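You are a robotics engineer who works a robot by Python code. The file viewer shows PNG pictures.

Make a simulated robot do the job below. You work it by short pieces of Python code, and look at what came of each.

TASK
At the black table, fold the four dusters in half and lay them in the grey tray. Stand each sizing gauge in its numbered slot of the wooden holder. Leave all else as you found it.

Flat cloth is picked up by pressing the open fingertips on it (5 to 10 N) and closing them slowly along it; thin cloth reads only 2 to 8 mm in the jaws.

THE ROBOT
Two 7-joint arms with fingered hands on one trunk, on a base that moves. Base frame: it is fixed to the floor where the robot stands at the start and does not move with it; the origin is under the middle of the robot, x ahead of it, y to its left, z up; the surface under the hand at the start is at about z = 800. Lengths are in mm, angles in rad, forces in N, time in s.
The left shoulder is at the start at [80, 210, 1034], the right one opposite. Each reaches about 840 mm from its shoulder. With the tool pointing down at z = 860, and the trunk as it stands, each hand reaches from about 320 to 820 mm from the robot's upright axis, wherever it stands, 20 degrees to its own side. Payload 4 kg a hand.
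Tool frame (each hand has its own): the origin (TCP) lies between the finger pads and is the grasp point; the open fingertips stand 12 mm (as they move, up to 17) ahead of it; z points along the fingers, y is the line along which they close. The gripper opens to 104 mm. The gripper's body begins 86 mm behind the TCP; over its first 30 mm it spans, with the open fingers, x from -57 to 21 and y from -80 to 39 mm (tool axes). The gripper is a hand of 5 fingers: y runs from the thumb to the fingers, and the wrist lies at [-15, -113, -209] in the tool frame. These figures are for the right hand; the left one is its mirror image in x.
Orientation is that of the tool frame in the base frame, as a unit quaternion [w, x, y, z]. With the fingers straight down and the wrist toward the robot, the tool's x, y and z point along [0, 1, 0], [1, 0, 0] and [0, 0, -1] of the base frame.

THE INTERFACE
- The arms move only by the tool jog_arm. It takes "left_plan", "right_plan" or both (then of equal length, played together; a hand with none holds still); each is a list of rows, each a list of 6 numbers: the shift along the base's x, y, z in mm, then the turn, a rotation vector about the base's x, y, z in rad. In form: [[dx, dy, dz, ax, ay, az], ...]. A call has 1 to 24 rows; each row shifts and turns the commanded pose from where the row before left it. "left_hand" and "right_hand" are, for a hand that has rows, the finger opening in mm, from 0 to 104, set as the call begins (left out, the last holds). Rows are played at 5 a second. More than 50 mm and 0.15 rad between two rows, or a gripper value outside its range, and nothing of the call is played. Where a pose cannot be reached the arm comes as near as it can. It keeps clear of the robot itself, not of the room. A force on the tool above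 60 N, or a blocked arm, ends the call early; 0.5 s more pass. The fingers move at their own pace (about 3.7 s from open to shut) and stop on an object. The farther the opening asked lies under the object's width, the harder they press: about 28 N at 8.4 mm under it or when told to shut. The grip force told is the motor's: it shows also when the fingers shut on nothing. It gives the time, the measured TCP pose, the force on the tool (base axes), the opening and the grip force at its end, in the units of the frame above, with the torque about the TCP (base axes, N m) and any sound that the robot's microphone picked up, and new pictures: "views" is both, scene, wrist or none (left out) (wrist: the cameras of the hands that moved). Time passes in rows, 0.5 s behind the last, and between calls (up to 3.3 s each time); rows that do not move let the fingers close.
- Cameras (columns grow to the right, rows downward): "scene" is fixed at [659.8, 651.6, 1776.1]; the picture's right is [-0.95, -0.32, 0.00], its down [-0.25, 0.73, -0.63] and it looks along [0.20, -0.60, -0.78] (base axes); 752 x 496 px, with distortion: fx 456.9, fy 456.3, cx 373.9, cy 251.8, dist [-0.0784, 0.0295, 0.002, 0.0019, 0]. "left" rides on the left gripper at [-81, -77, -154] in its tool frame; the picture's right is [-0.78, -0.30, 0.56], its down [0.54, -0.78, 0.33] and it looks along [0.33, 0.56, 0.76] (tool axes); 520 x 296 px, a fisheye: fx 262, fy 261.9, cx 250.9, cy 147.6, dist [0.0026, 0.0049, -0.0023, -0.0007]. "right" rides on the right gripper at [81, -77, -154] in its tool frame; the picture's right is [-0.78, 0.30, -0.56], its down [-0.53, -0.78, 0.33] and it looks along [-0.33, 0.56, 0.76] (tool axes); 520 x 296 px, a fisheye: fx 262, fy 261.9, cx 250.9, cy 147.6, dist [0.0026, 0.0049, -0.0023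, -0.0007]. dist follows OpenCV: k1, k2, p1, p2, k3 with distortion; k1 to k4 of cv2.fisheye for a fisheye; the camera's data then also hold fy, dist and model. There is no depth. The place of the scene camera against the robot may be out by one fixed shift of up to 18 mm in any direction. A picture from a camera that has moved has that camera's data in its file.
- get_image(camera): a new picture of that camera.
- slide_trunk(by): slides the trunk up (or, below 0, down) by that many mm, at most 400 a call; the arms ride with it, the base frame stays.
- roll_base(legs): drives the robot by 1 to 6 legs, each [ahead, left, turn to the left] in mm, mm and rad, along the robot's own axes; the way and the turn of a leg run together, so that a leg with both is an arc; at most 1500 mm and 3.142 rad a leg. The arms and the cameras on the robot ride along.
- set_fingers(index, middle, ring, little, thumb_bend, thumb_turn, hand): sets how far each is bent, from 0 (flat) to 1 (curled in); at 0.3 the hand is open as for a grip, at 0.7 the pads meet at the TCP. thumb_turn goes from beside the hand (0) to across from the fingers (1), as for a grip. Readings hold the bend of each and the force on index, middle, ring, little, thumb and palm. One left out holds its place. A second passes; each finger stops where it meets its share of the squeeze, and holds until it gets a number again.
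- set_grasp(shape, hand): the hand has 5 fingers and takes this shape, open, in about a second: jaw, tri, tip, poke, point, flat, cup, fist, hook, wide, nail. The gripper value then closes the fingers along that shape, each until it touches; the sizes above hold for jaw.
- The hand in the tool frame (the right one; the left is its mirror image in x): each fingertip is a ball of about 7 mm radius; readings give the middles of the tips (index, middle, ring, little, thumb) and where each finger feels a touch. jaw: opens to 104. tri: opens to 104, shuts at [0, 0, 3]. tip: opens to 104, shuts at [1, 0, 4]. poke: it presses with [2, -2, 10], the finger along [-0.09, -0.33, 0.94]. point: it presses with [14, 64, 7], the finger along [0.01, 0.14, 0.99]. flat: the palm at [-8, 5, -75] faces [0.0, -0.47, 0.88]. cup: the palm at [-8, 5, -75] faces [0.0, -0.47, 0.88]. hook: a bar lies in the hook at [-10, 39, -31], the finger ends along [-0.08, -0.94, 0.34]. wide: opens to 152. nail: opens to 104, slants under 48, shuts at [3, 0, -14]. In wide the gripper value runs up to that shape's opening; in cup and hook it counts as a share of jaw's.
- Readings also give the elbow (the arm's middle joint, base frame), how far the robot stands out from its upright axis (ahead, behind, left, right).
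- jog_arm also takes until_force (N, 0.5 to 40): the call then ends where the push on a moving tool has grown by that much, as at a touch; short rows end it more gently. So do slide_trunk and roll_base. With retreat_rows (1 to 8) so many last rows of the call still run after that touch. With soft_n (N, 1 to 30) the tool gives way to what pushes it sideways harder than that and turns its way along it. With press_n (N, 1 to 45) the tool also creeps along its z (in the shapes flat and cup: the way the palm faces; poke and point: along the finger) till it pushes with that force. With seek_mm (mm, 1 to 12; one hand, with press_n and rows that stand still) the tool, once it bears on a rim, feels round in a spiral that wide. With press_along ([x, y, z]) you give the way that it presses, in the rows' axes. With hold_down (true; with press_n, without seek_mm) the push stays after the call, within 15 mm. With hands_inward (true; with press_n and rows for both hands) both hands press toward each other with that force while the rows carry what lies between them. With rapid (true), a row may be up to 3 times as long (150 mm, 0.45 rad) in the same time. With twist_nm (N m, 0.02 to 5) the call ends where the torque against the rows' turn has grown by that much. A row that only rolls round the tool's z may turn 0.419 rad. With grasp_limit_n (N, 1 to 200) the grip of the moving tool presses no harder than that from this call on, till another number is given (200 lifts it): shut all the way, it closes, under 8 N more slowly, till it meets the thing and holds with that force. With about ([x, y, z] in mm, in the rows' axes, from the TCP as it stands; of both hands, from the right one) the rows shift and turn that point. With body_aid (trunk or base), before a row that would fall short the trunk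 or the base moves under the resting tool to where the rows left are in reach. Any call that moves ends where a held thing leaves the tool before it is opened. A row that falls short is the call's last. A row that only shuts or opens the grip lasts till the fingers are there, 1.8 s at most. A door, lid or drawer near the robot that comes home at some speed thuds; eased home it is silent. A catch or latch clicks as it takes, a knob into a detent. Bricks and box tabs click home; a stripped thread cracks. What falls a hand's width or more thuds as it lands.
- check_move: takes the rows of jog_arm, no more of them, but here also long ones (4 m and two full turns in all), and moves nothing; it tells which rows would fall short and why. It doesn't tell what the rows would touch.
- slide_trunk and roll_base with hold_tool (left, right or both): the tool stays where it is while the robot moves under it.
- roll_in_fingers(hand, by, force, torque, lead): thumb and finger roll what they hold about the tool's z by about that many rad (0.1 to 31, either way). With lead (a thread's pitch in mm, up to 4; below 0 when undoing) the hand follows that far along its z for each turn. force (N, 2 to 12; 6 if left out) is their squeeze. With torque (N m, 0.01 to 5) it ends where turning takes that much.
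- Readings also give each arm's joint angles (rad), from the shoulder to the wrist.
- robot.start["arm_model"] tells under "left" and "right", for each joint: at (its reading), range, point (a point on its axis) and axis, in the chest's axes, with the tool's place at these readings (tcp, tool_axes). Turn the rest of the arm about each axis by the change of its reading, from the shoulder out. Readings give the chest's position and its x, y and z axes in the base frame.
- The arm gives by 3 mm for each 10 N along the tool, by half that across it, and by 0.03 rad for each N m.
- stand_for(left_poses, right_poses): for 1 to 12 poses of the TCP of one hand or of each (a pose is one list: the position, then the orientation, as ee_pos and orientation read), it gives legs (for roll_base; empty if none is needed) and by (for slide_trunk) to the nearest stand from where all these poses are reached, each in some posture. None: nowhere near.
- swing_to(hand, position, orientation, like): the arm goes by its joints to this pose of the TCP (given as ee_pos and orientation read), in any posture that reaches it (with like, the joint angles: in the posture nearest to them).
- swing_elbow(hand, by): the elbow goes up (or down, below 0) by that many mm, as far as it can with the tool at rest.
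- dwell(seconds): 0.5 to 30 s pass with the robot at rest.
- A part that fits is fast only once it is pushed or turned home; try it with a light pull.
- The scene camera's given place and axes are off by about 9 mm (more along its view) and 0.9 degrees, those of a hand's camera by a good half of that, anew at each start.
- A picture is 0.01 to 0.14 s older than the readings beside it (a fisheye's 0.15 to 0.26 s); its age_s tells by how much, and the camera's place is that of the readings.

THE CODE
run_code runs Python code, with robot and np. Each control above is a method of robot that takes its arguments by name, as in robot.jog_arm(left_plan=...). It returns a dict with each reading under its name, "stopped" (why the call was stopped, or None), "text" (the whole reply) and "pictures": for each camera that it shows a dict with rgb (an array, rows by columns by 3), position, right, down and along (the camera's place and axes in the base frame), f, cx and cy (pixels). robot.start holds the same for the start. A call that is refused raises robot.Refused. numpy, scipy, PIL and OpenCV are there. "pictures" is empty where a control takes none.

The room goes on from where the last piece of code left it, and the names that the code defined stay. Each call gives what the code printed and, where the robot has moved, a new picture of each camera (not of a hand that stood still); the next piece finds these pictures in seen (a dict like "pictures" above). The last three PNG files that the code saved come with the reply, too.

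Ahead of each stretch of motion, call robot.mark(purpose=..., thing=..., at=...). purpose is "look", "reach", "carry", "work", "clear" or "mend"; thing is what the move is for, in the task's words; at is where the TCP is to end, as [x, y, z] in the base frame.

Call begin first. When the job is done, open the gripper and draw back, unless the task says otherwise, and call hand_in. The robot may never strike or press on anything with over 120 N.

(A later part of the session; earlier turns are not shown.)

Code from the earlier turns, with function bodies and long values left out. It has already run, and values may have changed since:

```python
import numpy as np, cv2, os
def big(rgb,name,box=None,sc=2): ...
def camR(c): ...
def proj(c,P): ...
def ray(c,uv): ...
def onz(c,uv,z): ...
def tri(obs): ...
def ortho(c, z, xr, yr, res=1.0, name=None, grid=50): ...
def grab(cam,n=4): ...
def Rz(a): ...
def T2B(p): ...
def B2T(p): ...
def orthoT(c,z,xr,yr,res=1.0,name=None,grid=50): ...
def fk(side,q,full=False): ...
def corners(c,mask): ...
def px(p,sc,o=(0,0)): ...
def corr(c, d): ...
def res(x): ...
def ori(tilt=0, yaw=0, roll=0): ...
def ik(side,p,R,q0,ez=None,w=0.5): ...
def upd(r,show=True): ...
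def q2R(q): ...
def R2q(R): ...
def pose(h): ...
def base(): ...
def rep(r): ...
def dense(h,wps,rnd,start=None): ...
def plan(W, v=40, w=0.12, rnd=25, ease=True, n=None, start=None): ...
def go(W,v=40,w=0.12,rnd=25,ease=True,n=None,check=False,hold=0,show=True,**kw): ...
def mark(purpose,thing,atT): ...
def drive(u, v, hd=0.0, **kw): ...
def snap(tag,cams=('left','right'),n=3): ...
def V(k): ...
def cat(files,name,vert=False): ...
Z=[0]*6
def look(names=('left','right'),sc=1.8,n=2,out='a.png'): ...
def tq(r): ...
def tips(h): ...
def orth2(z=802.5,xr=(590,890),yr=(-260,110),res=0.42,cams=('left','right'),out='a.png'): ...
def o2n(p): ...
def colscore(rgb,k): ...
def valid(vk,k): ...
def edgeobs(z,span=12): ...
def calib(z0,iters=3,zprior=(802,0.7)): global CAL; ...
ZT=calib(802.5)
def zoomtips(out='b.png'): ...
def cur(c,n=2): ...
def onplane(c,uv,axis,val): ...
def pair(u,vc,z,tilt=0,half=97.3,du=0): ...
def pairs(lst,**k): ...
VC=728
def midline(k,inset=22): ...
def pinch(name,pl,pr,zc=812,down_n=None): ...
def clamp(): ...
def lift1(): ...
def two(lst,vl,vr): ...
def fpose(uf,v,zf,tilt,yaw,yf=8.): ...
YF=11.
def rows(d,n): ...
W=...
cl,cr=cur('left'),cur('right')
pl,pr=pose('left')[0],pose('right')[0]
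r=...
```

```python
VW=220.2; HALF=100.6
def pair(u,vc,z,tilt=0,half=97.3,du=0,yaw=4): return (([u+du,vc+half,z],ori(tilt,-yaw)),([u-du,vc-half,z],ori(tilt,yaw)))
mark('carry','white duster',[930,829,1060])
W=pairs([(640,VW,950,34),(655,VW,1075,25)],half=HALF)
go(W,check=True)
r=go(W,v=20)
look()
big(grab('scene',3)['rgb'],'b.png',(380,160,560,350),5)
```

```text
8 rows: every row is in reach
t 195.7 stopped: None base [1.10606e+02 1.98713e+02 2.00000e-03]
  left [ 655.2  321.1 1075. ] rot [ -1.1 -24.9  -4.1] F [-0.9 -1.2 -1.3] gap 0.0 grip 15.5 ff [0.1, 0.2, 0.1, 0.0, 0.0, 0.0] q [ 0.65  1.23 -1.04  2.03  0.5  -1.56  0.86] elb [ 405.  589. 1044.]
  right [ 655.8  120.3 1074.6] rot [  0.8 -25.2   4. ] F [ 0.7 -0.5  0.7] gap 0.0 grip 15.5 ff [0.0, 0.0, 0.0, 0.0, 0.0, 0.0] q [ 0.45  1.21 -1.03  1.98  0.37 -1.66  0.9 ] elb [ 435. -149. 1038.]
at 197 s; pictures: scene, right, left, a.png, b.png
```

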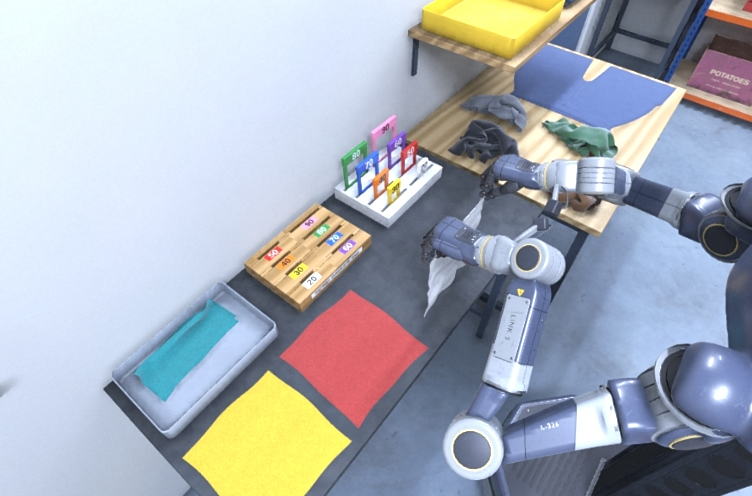

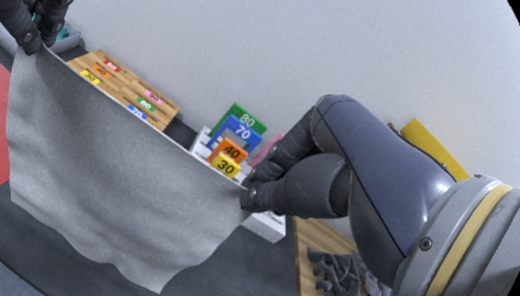

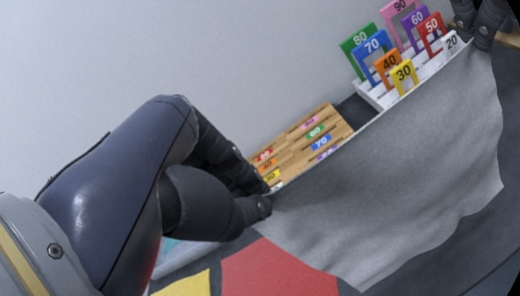

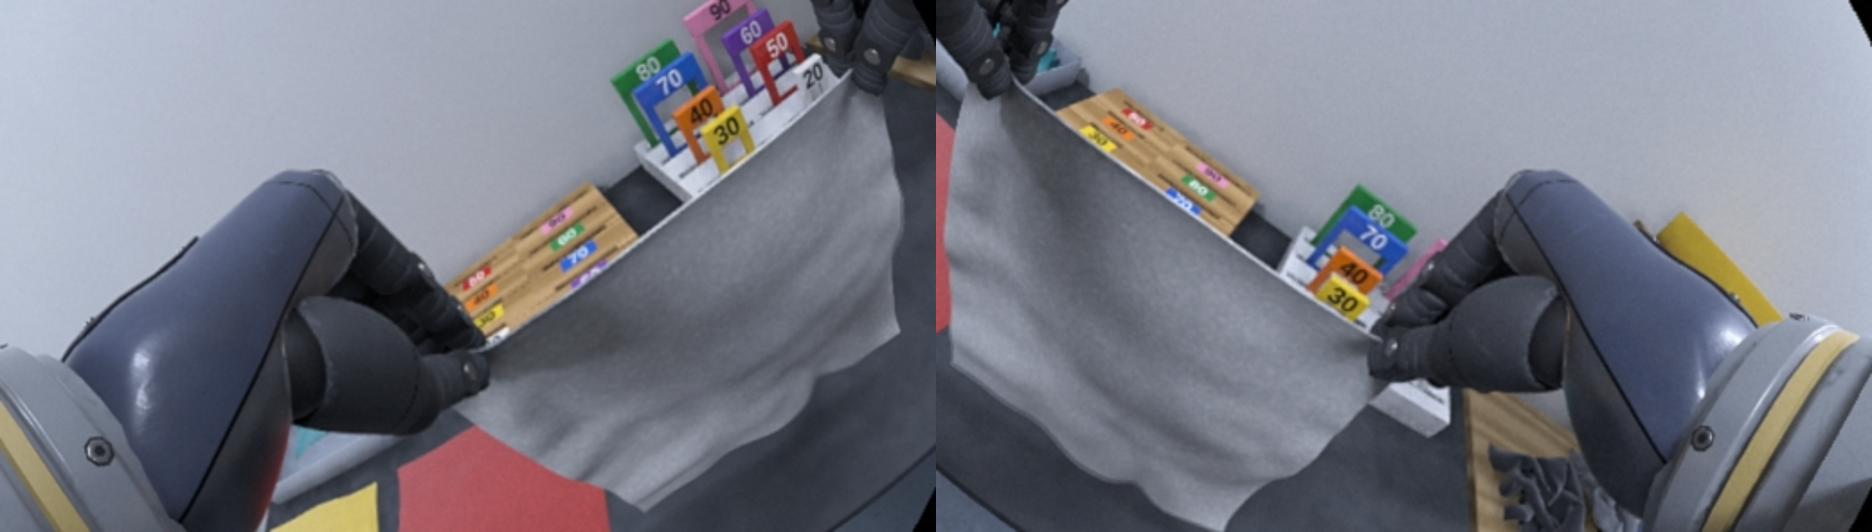

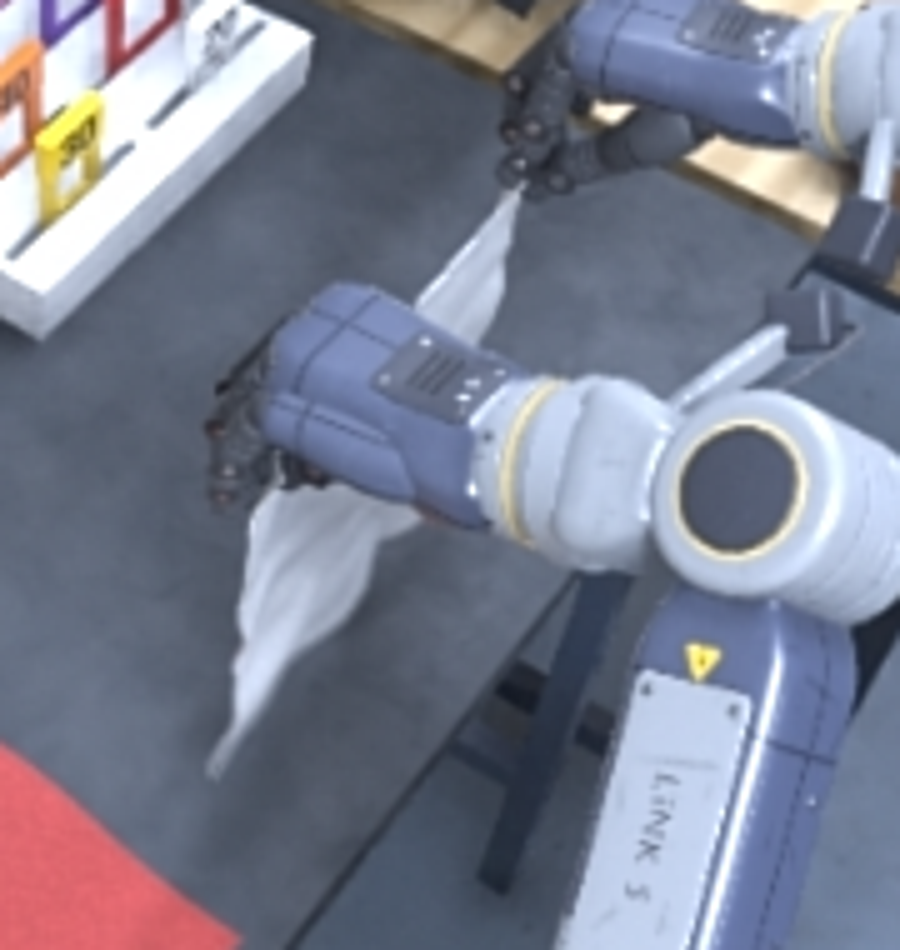

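```python
snap('12')
r=drive(330,705,0)
W=pairs([(895,VC,1100,25),(932,VC,1098,25),(934,VC,1066,25)],half=HALF)
r=go(W,v=16,hold=3)
cl,cr=cur('left'),cur('right')
look()
```

```text
t 201.5 stopped: None base [ 3.32458e+02  6.90872e+02 -1.50000e-02]
  left [ 876.5  810.3 1074.8] rot [ -1.3 -24.9  -4.7] F [-1.1 -0.4  0.8] gap 0.0 grip 16.3 ff [0.0, 0.0, 0.0, 0.0, 0.1, 0.0] q [ 0.65  1.23 -1.04  2.03  0.5  -1.56  0.86] elb [ 628. 1080. 1044.]
  right [ 874.1  609.3 1074.3] rot [  0.6 -24.8   3.5] F [ 0.3  0.7 -0.6] gap 0.0 grip 16.1 ff [0.1, 0.0, 0.1, 0.0, 0.0, 0.0] q [ 0.45  1.21 -1.02  1.98  0.38 -1.66  0.9 ] elb [ 652.  343. 1039.]
t 204.0 stopped: None base [ 3.32552e+02  6.90906e+02 -1.50000e-02]
  left [ 934.2  828.1 1066.5] rot [ -0.8 -25.1  -3.8] F [-1.4  0.8  2.2] gap 0.0 grip 16.2 ff [0.0, 0.0, 0.0, 0.0, 0.1, 0.0] q [ 0.64  1.22 -1.04  1.83  0.48 -1.4   0.77] elb [ 628. 1079. 1041.]
  right [ 933.9  627.3 1066. ] rot [  0.9 -25.1   3.9] F [ 0.1 -0.2  0.5] gap 0.0 grip 15.9 ff [0.0, 0.0, 0.0, 0.0, 0.0, 0.1] q [ 0.37  1.22 -1.03  1.75  0.35 -1.49  0.86] elb [ 663.  360. 1043.]
at 204 s; pictures: scene, right, left, a.png
```

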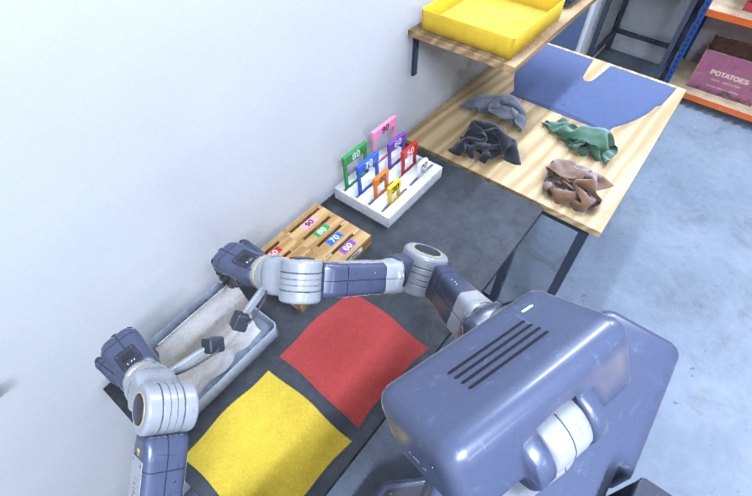

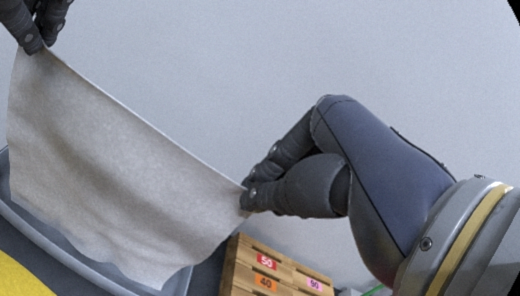

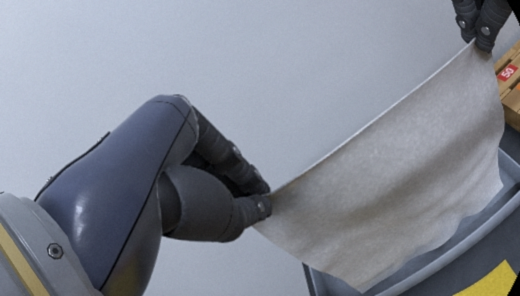

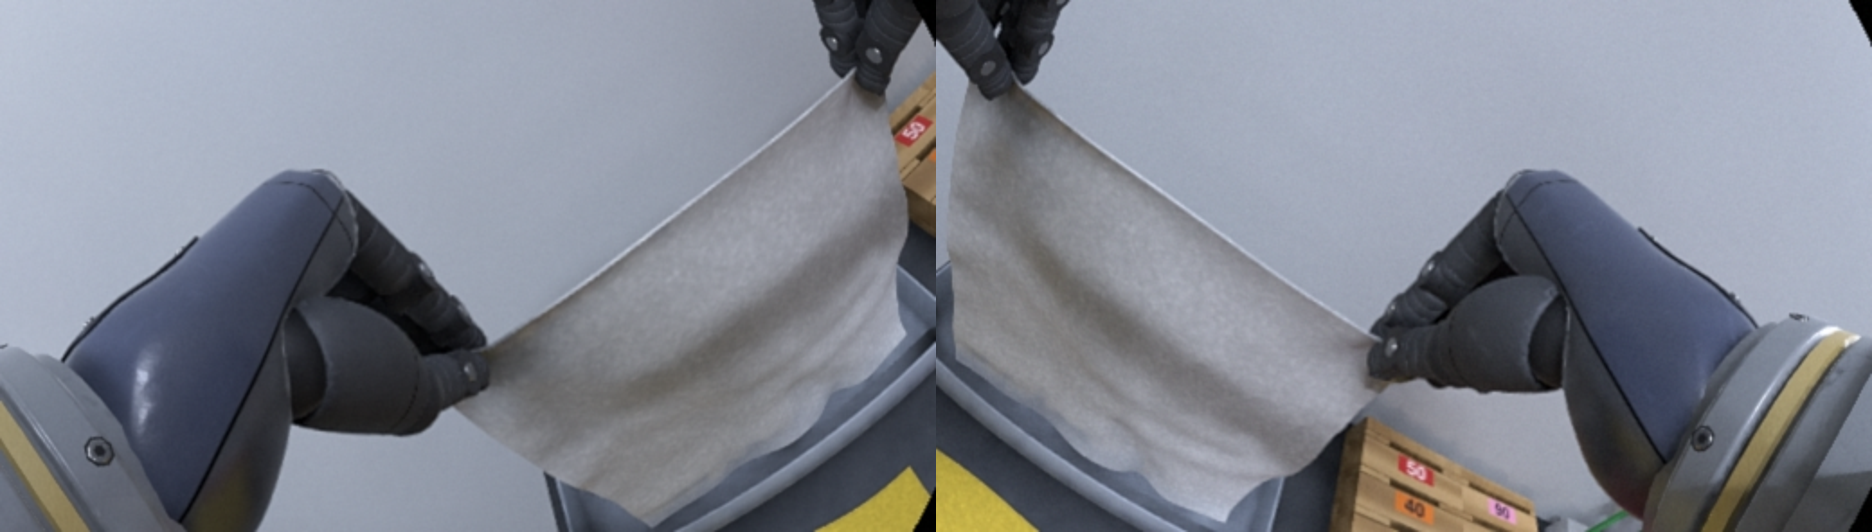

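```python
for n_,a,b in(('L',(651,527),(20,366)),('R',(903,338),(293,524))):
    P,e=tri([(cl,px(a,1.8)),(cr,px(b,1.8))]); print(n_,np.round(B2T(P)),e)
mark('work','white duster',[1088,829,928])
W=pairs([(945,VC,1045,25),(985,VC,1028,25),(1088,VC,930,25)],half=HALF)
r=go(W,v=13,rnd=10)
look(); orth2(z=808,xr=(890,1130),yr=(545,915),out='b.png')
```

```text
L [940. 845. 801.] [array([0.4, 1.2]), array([ 0.8, -0.9])]
R [958. 583. 786.] [array([-0.3, -0.9]), array([-0.6,  0.7])]
t 208.4 stopped: None base [ 3.32552e+02  6.90906e+02 -1.50000e-02]
  left [1087.8  828.4  930.3] rot [ -1.  -25.   -4.3] F [-1.5 -0.   1.6] gap 0.0 grip 16.1 ff [0.0, 0.0, 0.1, 0.1, 0.0, 0.0] q [ 0.42  1.12 -1.12  1.12  0.36 -0.79  0.68] elb [ 651. 1024. 1015.]
  right [1087.7  627.7  930.2] rot [  0.8 -25.    3.9] F [0.5 1.3 1.6] gap 0.0 grip 15.3 ff [0.0, 0.0, 0.0, 0.0, 0.1, 0.1] q [ 0.2   1.14 -1.1   1.02  0.24 -0.84  0.83] elb [ 670.  406. 1022.]
at 208 s; pictures: scene, right, left, a.png, b.png
```

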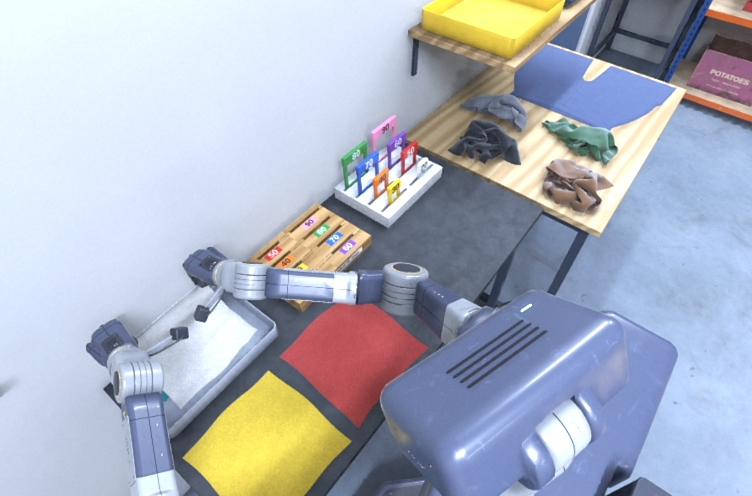

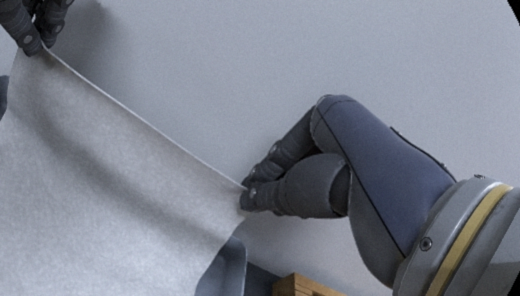

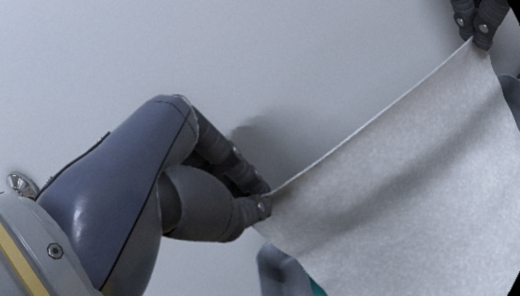

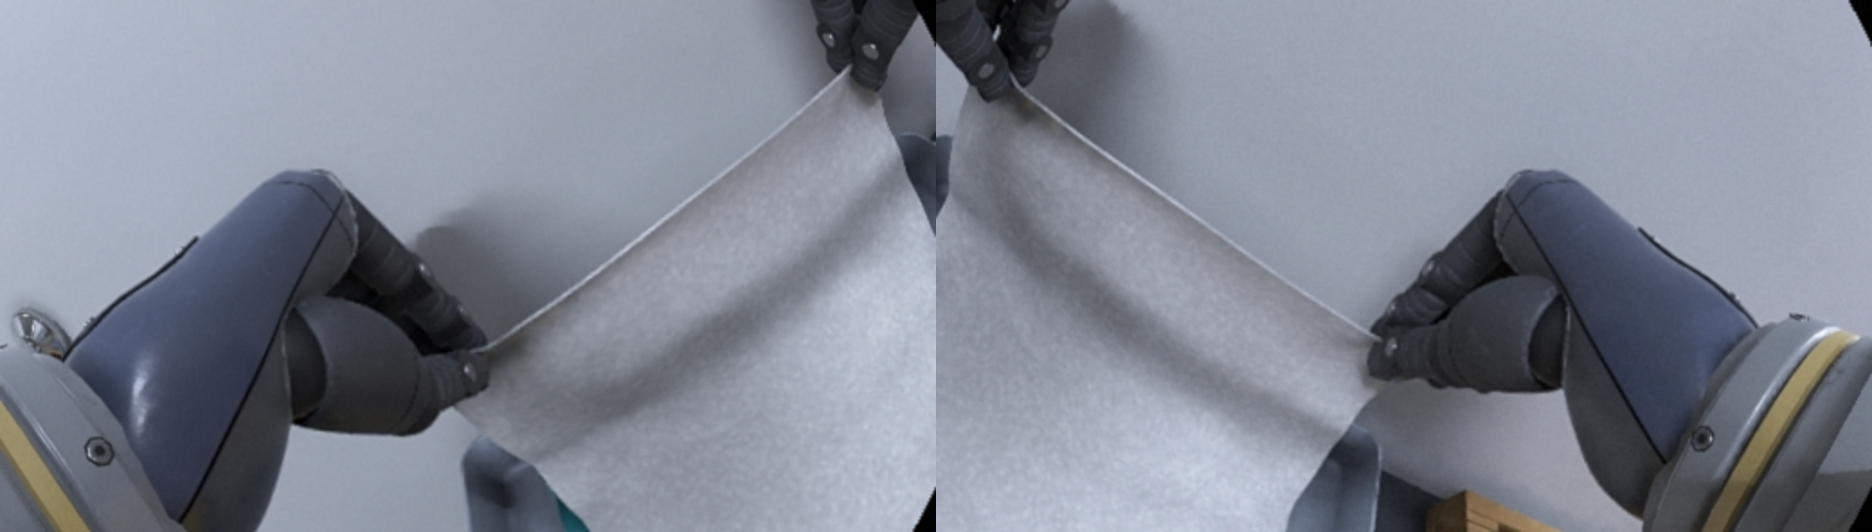

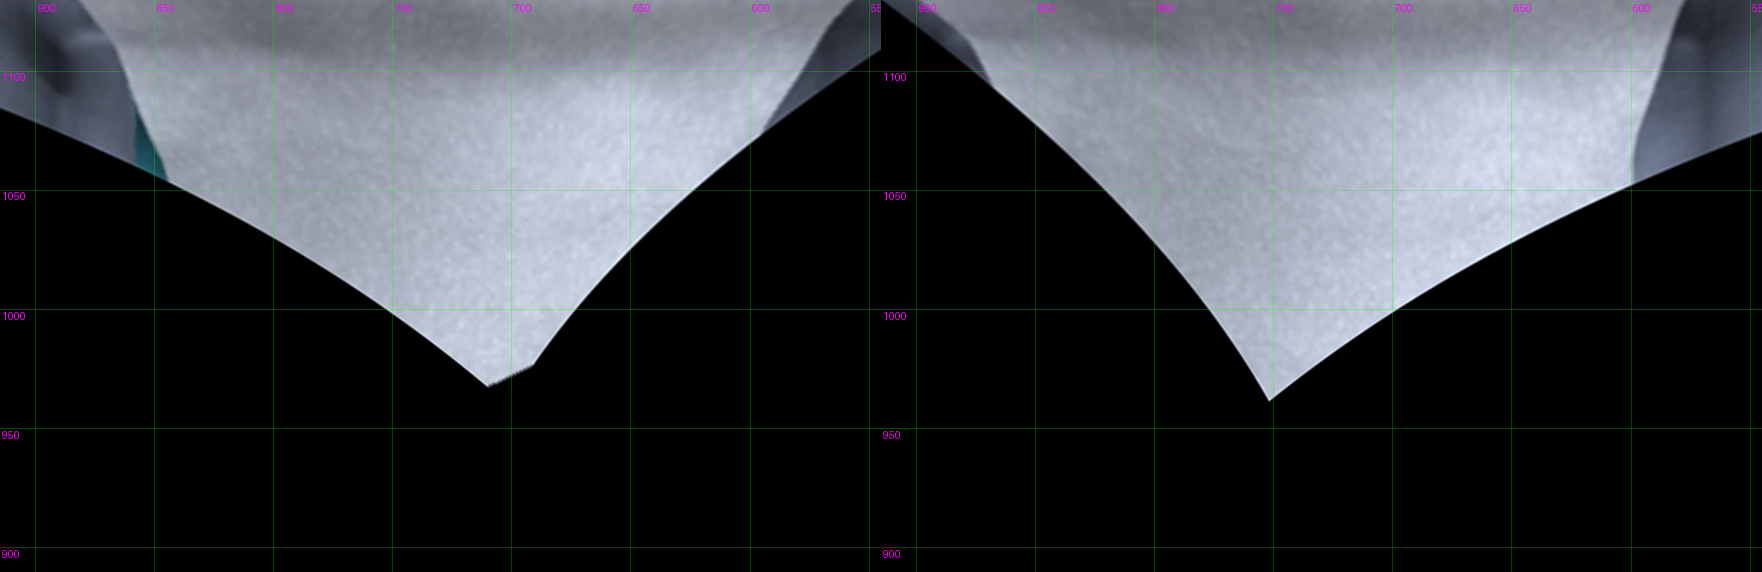

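```python
orthoT(cur('scene',4),808,(890,1130),(545,915),0.42,'a.png')
mark('work','white duster',[968,824,824])
W=pairs([(1050,VC-3,905,18),(1005,VC-5,868,8)],half=HALF)
r=go(W,v=12,rnd=10)
orth2(z=808,xr=(890,1130),yr=(545,915),out='b.png')
```

```text
t 211.1 stopped: None base [ 3.32552e+02  6.90906e+02 -1.50000e-02]
  left [1004.4  823.5  867.7] rot [-0.2 -7.9 -3.9] F [-0.1 -0.8  0.8] gap 0.0 grip 15.5 ff [0.0, 0.0, 0.0, 0.0, 0.0, 0.0] q [ 0.49  1.05 -1.18  1.27  0.5  -1.08  0.64] elb [ 634. 1034.  999.]
  right [1005.1  622.1  867.4] rot [ 0.6 -8.   3.8] F [0.  0.2 1.9] gap 0.0 grip 15.9 ff [0.0, 0.0, 0.1, 0.0, 0.0, 0.0] q [ 0.28  1.06 -1.13  1.19  0.42 -1.11  0.74] elb [ 652.  390. 1000.]
at 211 s; pictures: scene, right, left, a.png, b.png
```

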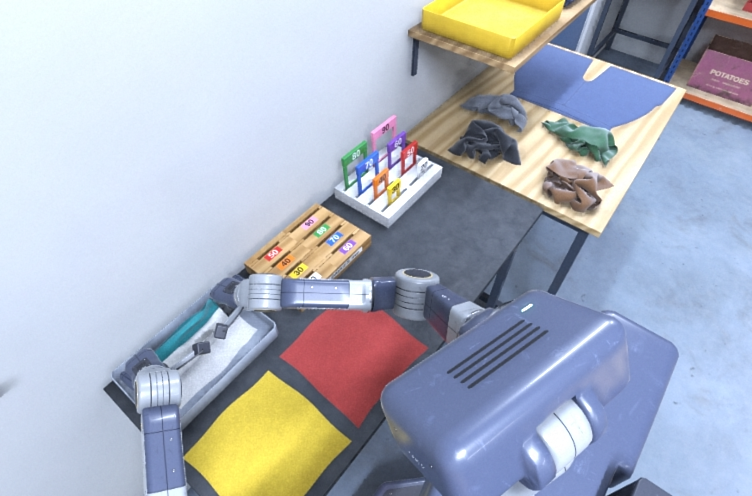

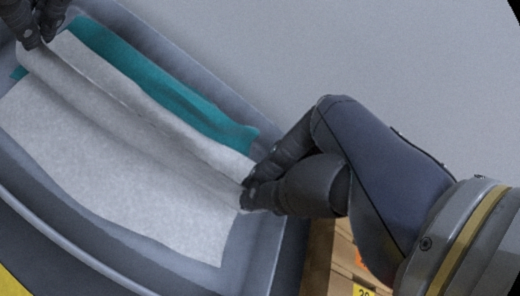

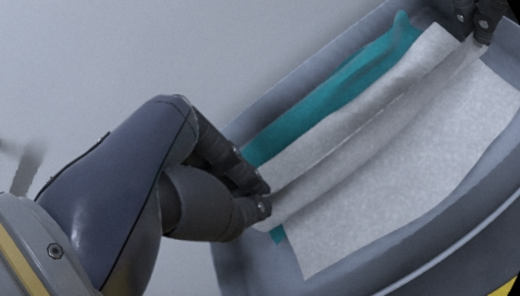

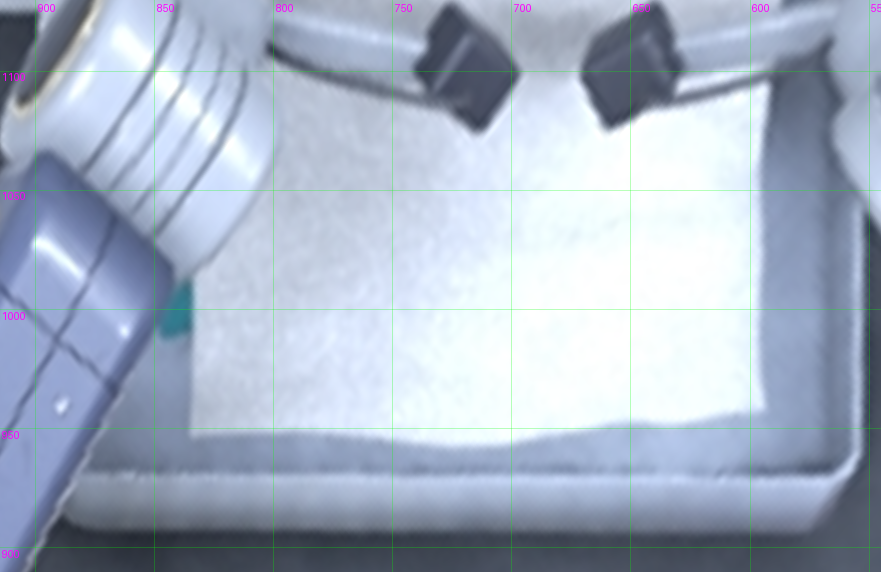

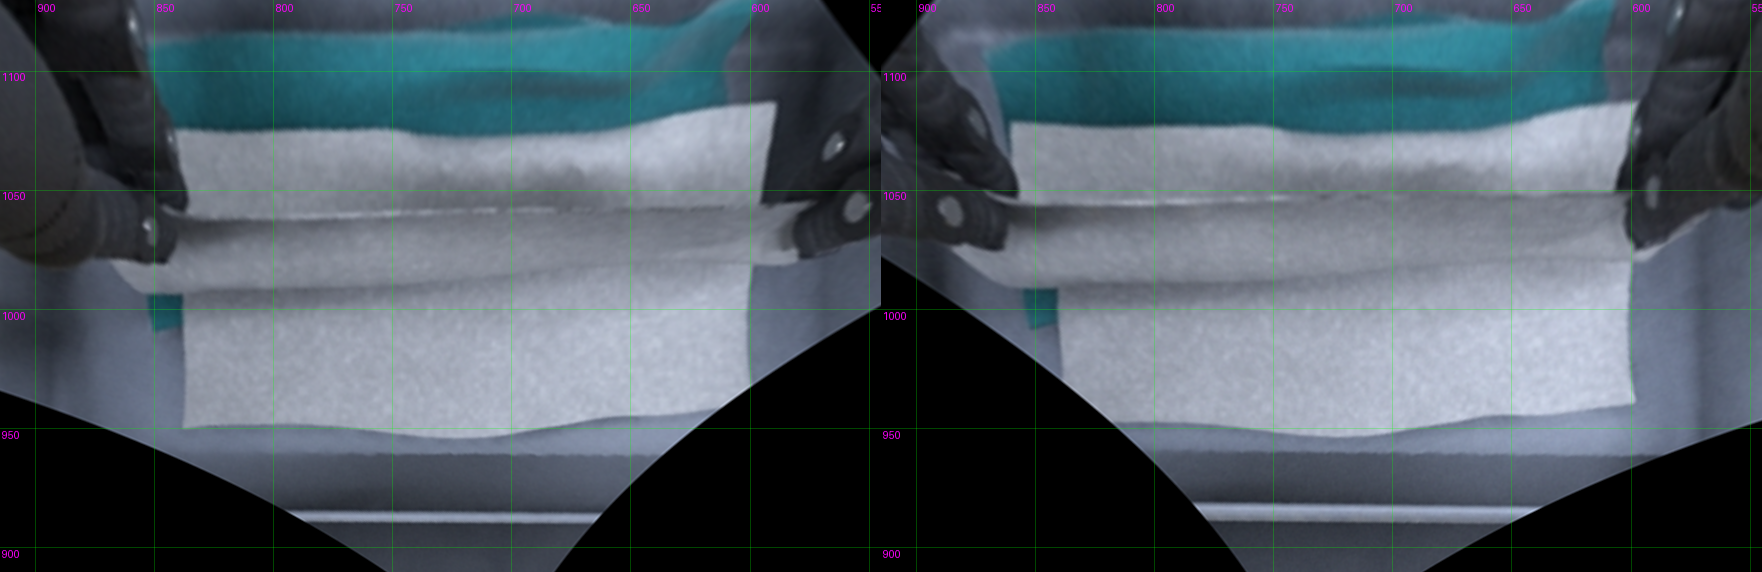

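```python
def pairs2(lst,half,yaw=4):  # (u, vc, z, tilt, du)
    P=[pair(a[0],a[1],a[2],a[3],half,a[4],yaw) for a in lst]; return {'left':[p[0] for p in P],'right':[p[1] for p in P]}
W=pairs2([(982,720,850,4,-4),(966,719,835,2,-5.5),(967,719,824,2,-5.5)],HALF-0.2)
r=go(W,v=10,rnd=6)
look()
```

```text
t 213.3 stopped: None base [ 3.32517e+02  6.91000e+02 -1.50000e-02]
  left [961.3 819.5 823.8] rot [-0.2 -2.3 -3.9] F [-0.5 -0.3  3.9] gap 0.0 grip 15.8 ff [0.0, 0.1, 0.0, 0.0, 0.1, 0.0] q [ 0.53  0.96 -1.23  1.34  0.49 -1.14  0.66] elb [ 615. 1038.  977.]
  right [971.4 619.1 825.5] rot [-0.2 -2.3  4.4] F [-1.9 -0.3  1.2] gap 0.0 grip 16.1 ff [0.1, 0.0, 0.0, 1.2, 0.0, 0.0] q [ 0.31  0.98 -1.15  1.22  0.44 -1.16  0.72] elb [638. 387. 981.]
at 213 s; pictures: scene, right, left, a.png
```

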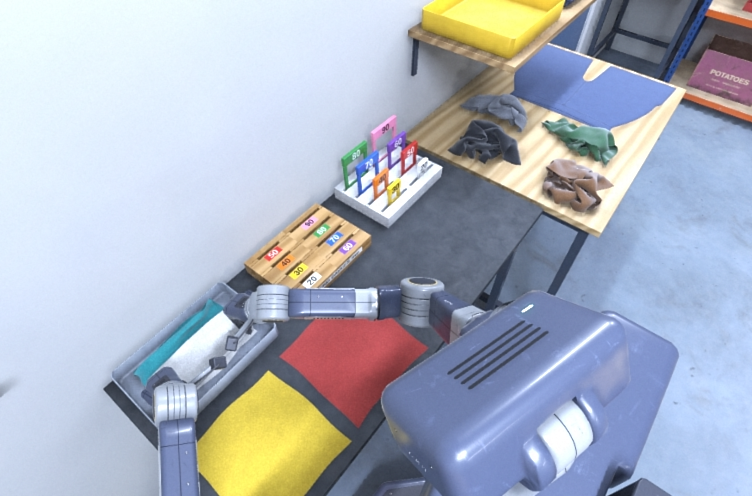

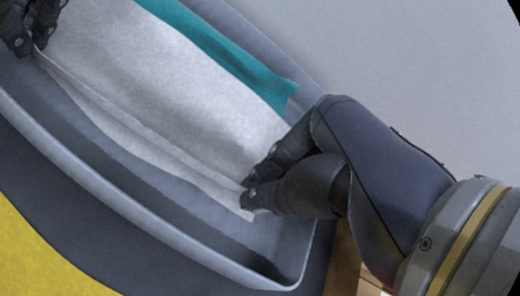

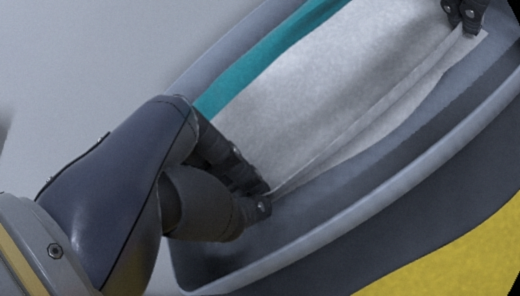

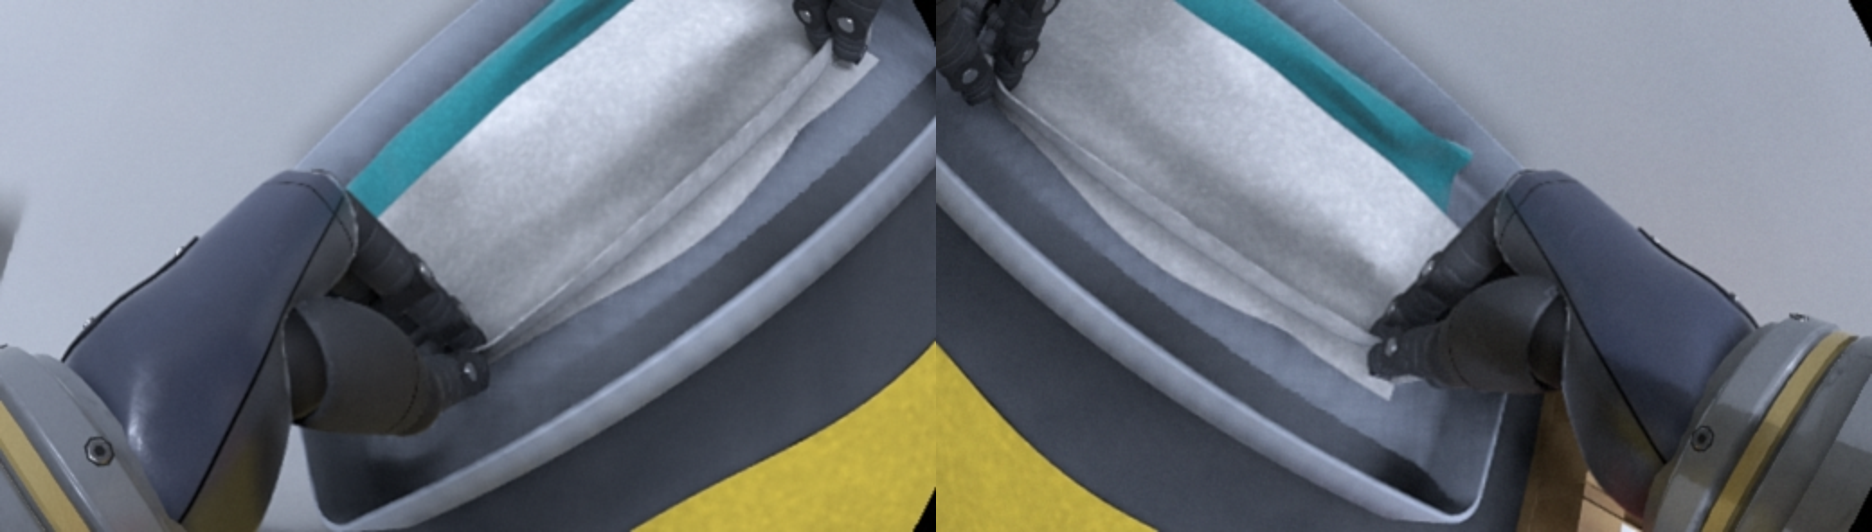

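```python
mark('clear','white duster',[900,822,900])
pl,pr=pose('left')[0],pose('right')[0]
r=upd(robot.jog_arm(left_plan=[Z]*2,right_plan=rows([0,2,0],2),left_hand=22,right_hand=22))
W=pairs2([(967,722,870,2,-5),(930,722,900,4,0)],HALF-2)
r=go(W,v=16,rnd=10)
orth2(z=809,xr=(890,1130),yr=(545,915),out='b.png')
```

```text
t 214.6 stopped: None base [ 3.32552e+02  6.90906e+02 -1.50000e-02]
  left [961.6 819.5 824. ] rot [-0.2 -2.3 -3.9] F [-1.   0.8  3.6] gap 23.4 grip 0.0 ff [0.0, 0.1, 0.0, 0.1, 0.0, 0.0] q [ 0.53  0.96 -1.23  1.34  0.49 -1.14  0.66] elb [ 615. 1038.  978.]
  right [972.4 619.7 824.6] rot [-0.1 -2.2  4.3] F [-1.1 -3.4  0.2] gap 23.4 grip 0.0 ff [0.1, 0.0, 0.0, 0.0, 0.0, 0.0] q [ 0.3   0.98 -1.15  1.21  0.44 -1.16  0.72] elb [639. 388. 982.]
t 216.8 stopped: None base [ 3.32552e+02  6.90906e+02 -1.50000e-02]
  left [929.5 821.4 900.2] rot [-0.  -4.  -3.9] F [ 0.1 -0.4  0.7] gap 23.1 grip 0.0 ff [0.0, 0.1, 0.1, 0.1, 0.0, 0.0] q [ 0.6   1.03 -1.19  1.59  0.54 -1.35  0.7 ] elb [ 616. 1056.  994.]
  right [929.7 623.9 899.8] rot [ 0.3 -3.8  3.9] F [ 1.2 -2.8 -1.3] gap 23.4 grip 0.2 ff [0.0, 0.0, 0.0, 0.0, 0.0, 0.1] q [ 0.37  1.04 -1.15  1.5   0.46 -1.4   0.8 ] elb [640. 369. 996.]
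at 217 s; pictures: scene, right, left, b.png
```

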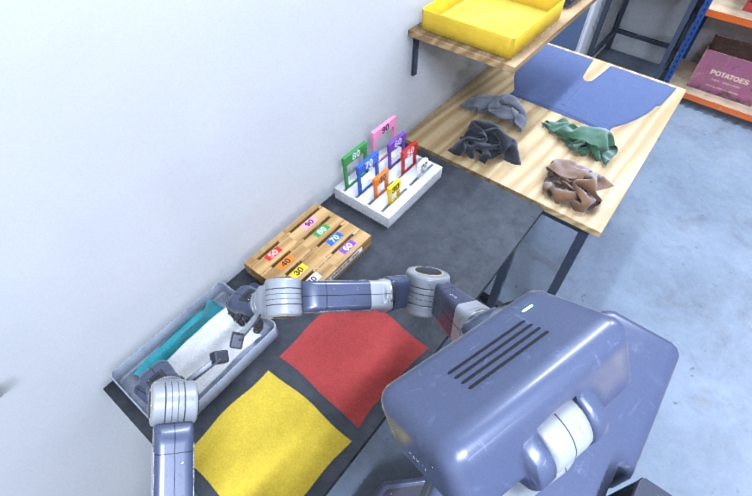

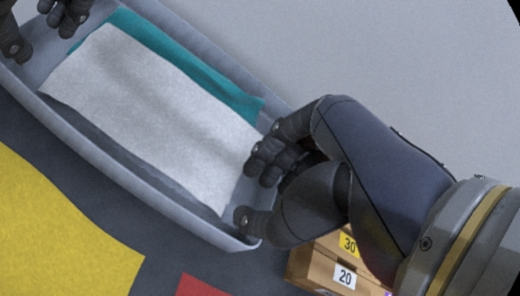

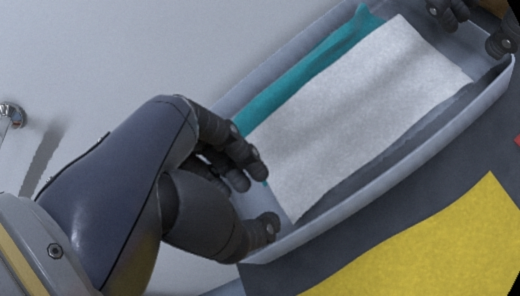

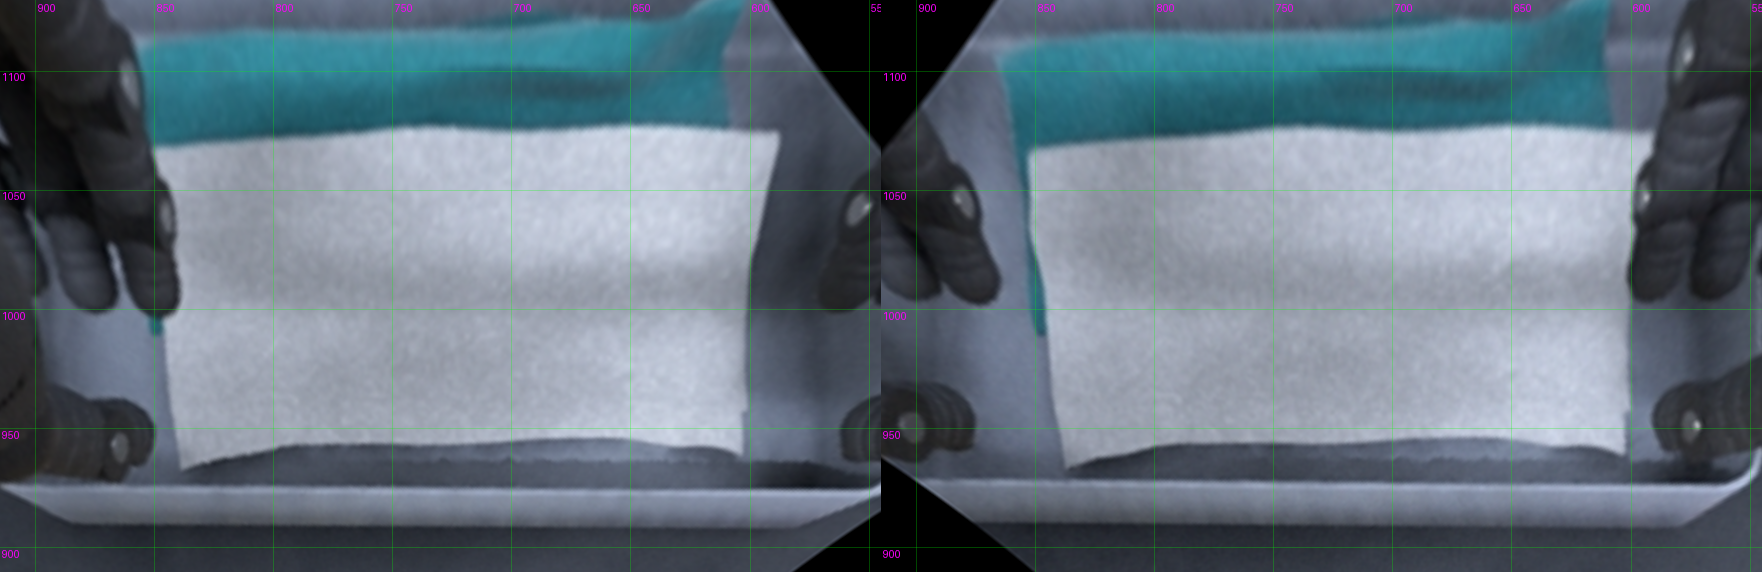

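```python
mark('reach','red duster',[652,600,812])
bu,bv,_=base()
W=pairs([(880,bv+15,895,2),(bu+530,bv,870,0)],half=101)
r=go(W,v=36,left_hand=0,right_hand=0,grasp_limit_n=14)
r=drive(110,498,0)
snap('13')
orth2(z=ZT,xr=(560,900),yr=(310,690))
```

```text
t 218.3 stopped: None base [ 3.32552e+02  6.90906e+02 -1.50000e-02]
  left [862.1 791.4 870.1] rot [ 0.1  0.2 -3.9] F [-0.6  1.7  2.3] gap 0.0 grip 6.4 ff [0.0, 0.1, 0.0, 0.1, 0.0, 0.0] q [ 0.61  0.93 -1.29  1.76  0.47 -1.48  0.82] elb [ 599. 1050.  971.]
  right [862.4 589.6 870.4] rot [-0.2 -0.4  3.7] F [ 1.5 -0.6  1.8] gap 0.0 grip 4.8 ff [0.0, 0.0, 0.1, 0.0, 0.0, 0.0] q [ 0.57  0.88 -1.23  1.75  0.42 -1.49  0.78] elb [591. 340. 959.]
t 220.7 stopped: None base [1.11005e+02 4.96722e+02 1.00000e-02]
  left [639.9 602.7 870.1] rot [ 0.1  0.2 -3.1] F [-1.2  1.   1.3] gap 0.0 grip 3.0 ff [0.0, 0.0, 0.0, 0.0, 0.1, 0.1] q [ 0.61  0.93 -1.29  1.76  0.47 -1.48  0.82] elb [374. 859. 971.]
  right [642.7 401.1 870.7] rot [-0.3 -0.2  4.6] F [-0.1 -2.1  0.9] gap 0.0 grip 3.4 ff [0.0, 0.0, 0.0, 0.1, 0.1, 0.1] q [ 0.57  0.9  -1.25  1.75  0.43 -1.48  0.79] elb [378. 146. 963.]
at 221 s; pictures: scene, right, left, a.png
```

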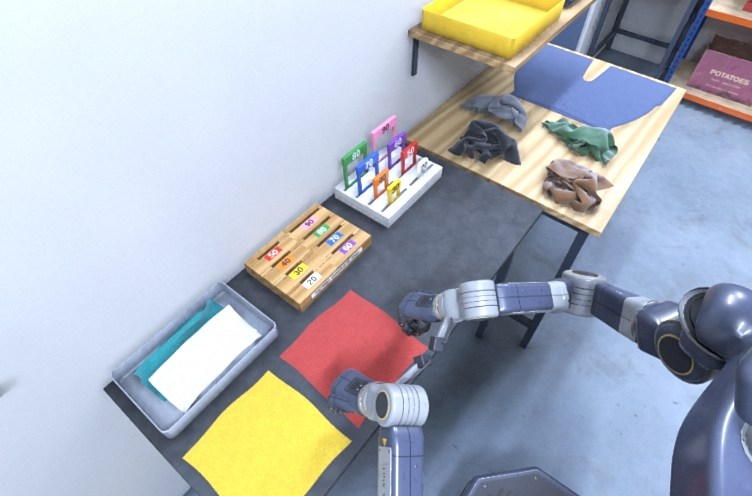

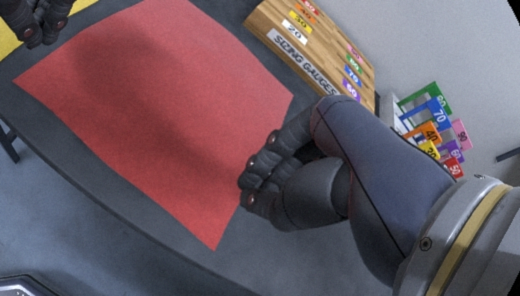

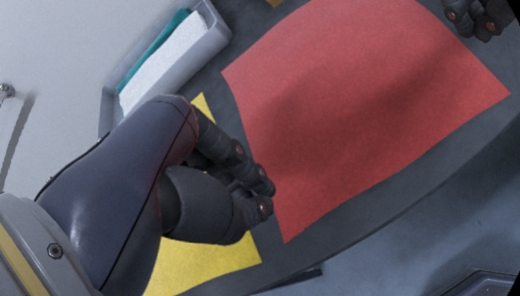

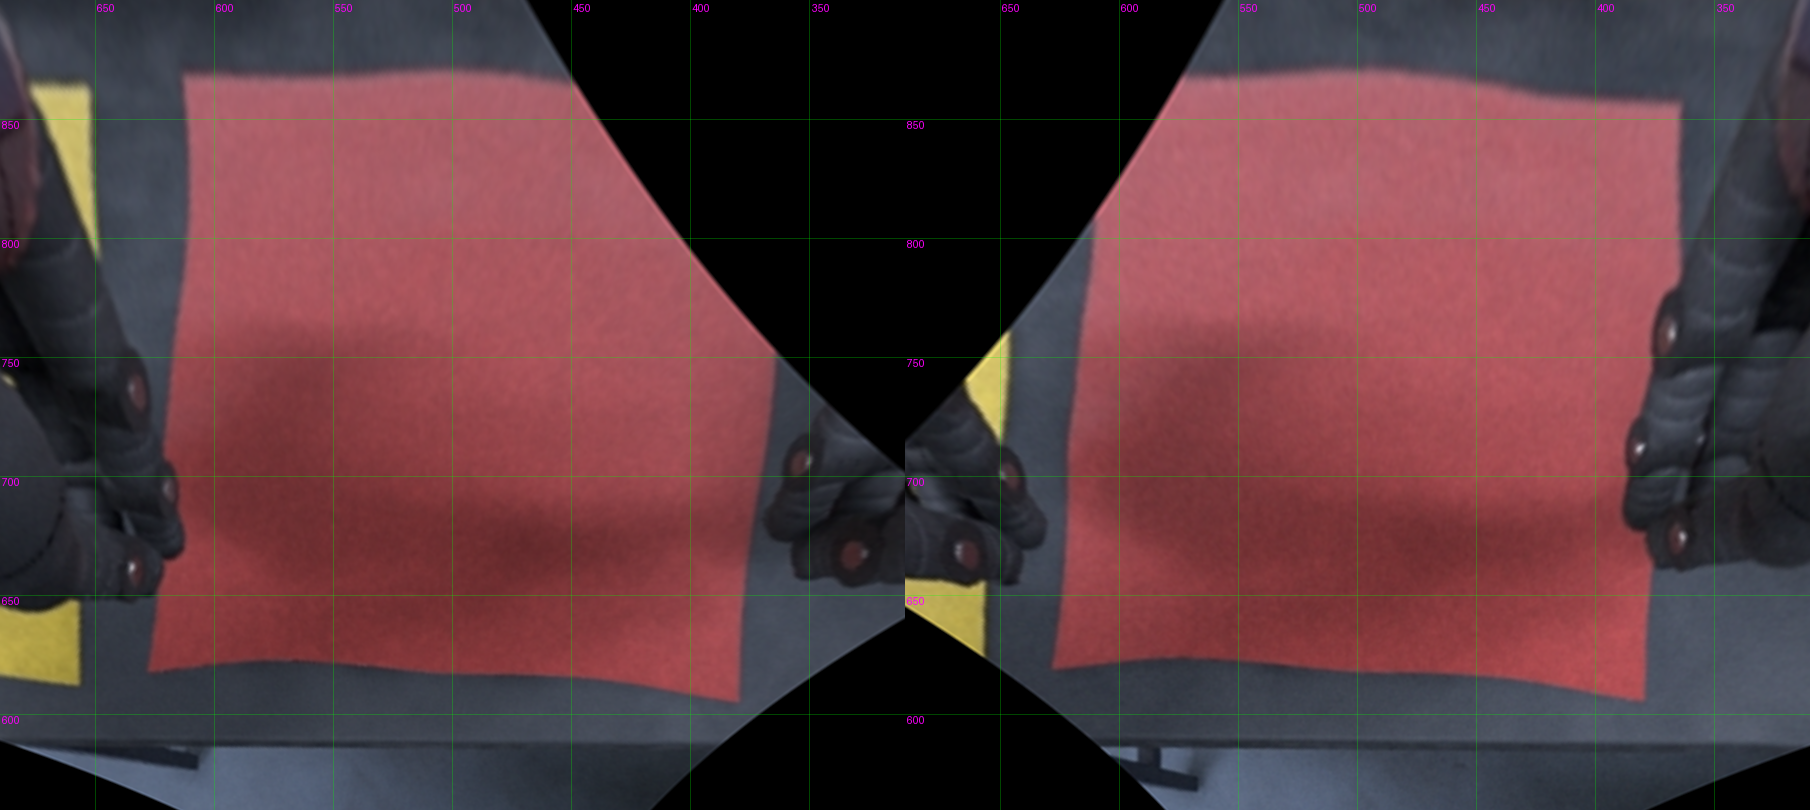

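```python
def slide_hem(name,hl,hr,edge=589,over=24,inset=35):
    # hl,hr: hem points (u,v) under the two grips
    RL4,RR4=ori(0,-4),ori(0,4)
    a=(hl[0]+inset-3,hl[1]); b=(hr[0]+inset-3,hr[1])
    mark('reach',name,[a[0],a[1],812])
    r=go({'left':[([*a,835],RL4),([*a,811.5],RL4)],'right':[([*b,835],RR4),([*b,811.5],RR4)]},v=18,rnd=12)
    r=upd(robot.jog_arm(left_plan=[Z]*3,right_plan=[Z]*3,press_n=9))
    ue=edge-over+inset-3
    mark('work',name,[ue,a[1],812])
    r=go({'left':[([ue-1,a[1],pose('left')[0][2]],RL4)],'right':[([ue-1,b[1],pose('right')[0][2]],RR4)]},n=7,press_n=9)
    print(np.round(tips('left')[:2],1),np.round(tips('right')[:2],1))
slide_hem('red duster',(621,604),(609,402))
orth2(z=ZT,xr=(540,860),yr=(310,690))
```

```text
t 222.4 stopped: None base [1.11005e+02 4.96722e+02 1.00000e-02]
  left [653.7 604.5 812.3] rot [-0.2 -0.  -4.2] F [0.1 1.5 4.6] gap 0.0 grip 14.0 ff [0.0, 0.1, 0.0, 0.1, 0.1, 0.0] q [ 0.64  0.84 -1.37  1.64  0.39 -1.29  0.78] elb [355. 855. 952.]
  right [641.4 402.1 811.9] rot [-0.3 -0.2  4.2] F [-0.1 -3.5  1.1] gap 0.0 grip 14.0 ff [0.0, 0.0, 0.0, 0.0, 0.1, 0.1] q [ 0.62  0.77 -1.34  1.68  0.31 -1.35  0.78] elb [350. 152. 936.]
t 223.1 stopped: None base [1.11005e+02 4.96722e+02 1.00000e-02]
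  left [653.6 604.4 812.2] rot [-0.2 -0.1 -4.2] F [0.6 1.7 8.2] gap 0.0 grip 14.0 ff [0.0, 0.0, 0.0, 0.1, 0.1, 0.0] q [ 0.65  0.84 -1.37  1.64  0.39 -1.29  0.78] elb [355. 855. 951.]
  right [642.5 401.3 811.7] rot [ 0.1 -0.3  4.2] F [ 0.9 -5.4  9.6] gap 0.0 grip 13.9 ff [0.0, 0.0, 0.1, 0.0, 0.1, 0.1] q [ 0.62  0.77 -1.34  1.68  0.31 -1.34  0.78] elb [349. 152. 936.]
t 224.9 stopped: None base [1.11005e+02 4.96722e+02 1.00000e-02]
  left [599.1 604.8 812.6] rot [ 0.3 -0.8 -3.8] F [6.8 2.1 9.7] gap 0.0 grip 13.8 ff [0.0, 0.1, 0.0, 0.0, 0.0, 0.0] q [ 0.78  0.72 -1.48  1.85  0.26 -1.38  0.82] elb [317. 860. 929.]
  right [598.1 402.  812.3] rot [ 0.2 -0.3  3.7] F [ 7.6 -2.4 11.2] gap 0.0 grip 13.8 ff [0.1, 0.0, 0.0, 0.1, 0.0, 0.0] q [ 0.73  0.67 -1.42  1.84  0.22 -1.42  0.8 ] elb [318. 150. 917.]
[[597.9 597.9 809.4]
 [605.4 615.6 809.1]] [[605.  409.2 807.6]
 [599.8 390.3 808.7]]
at 225 s; pictures: scene, right, left, a.png
```

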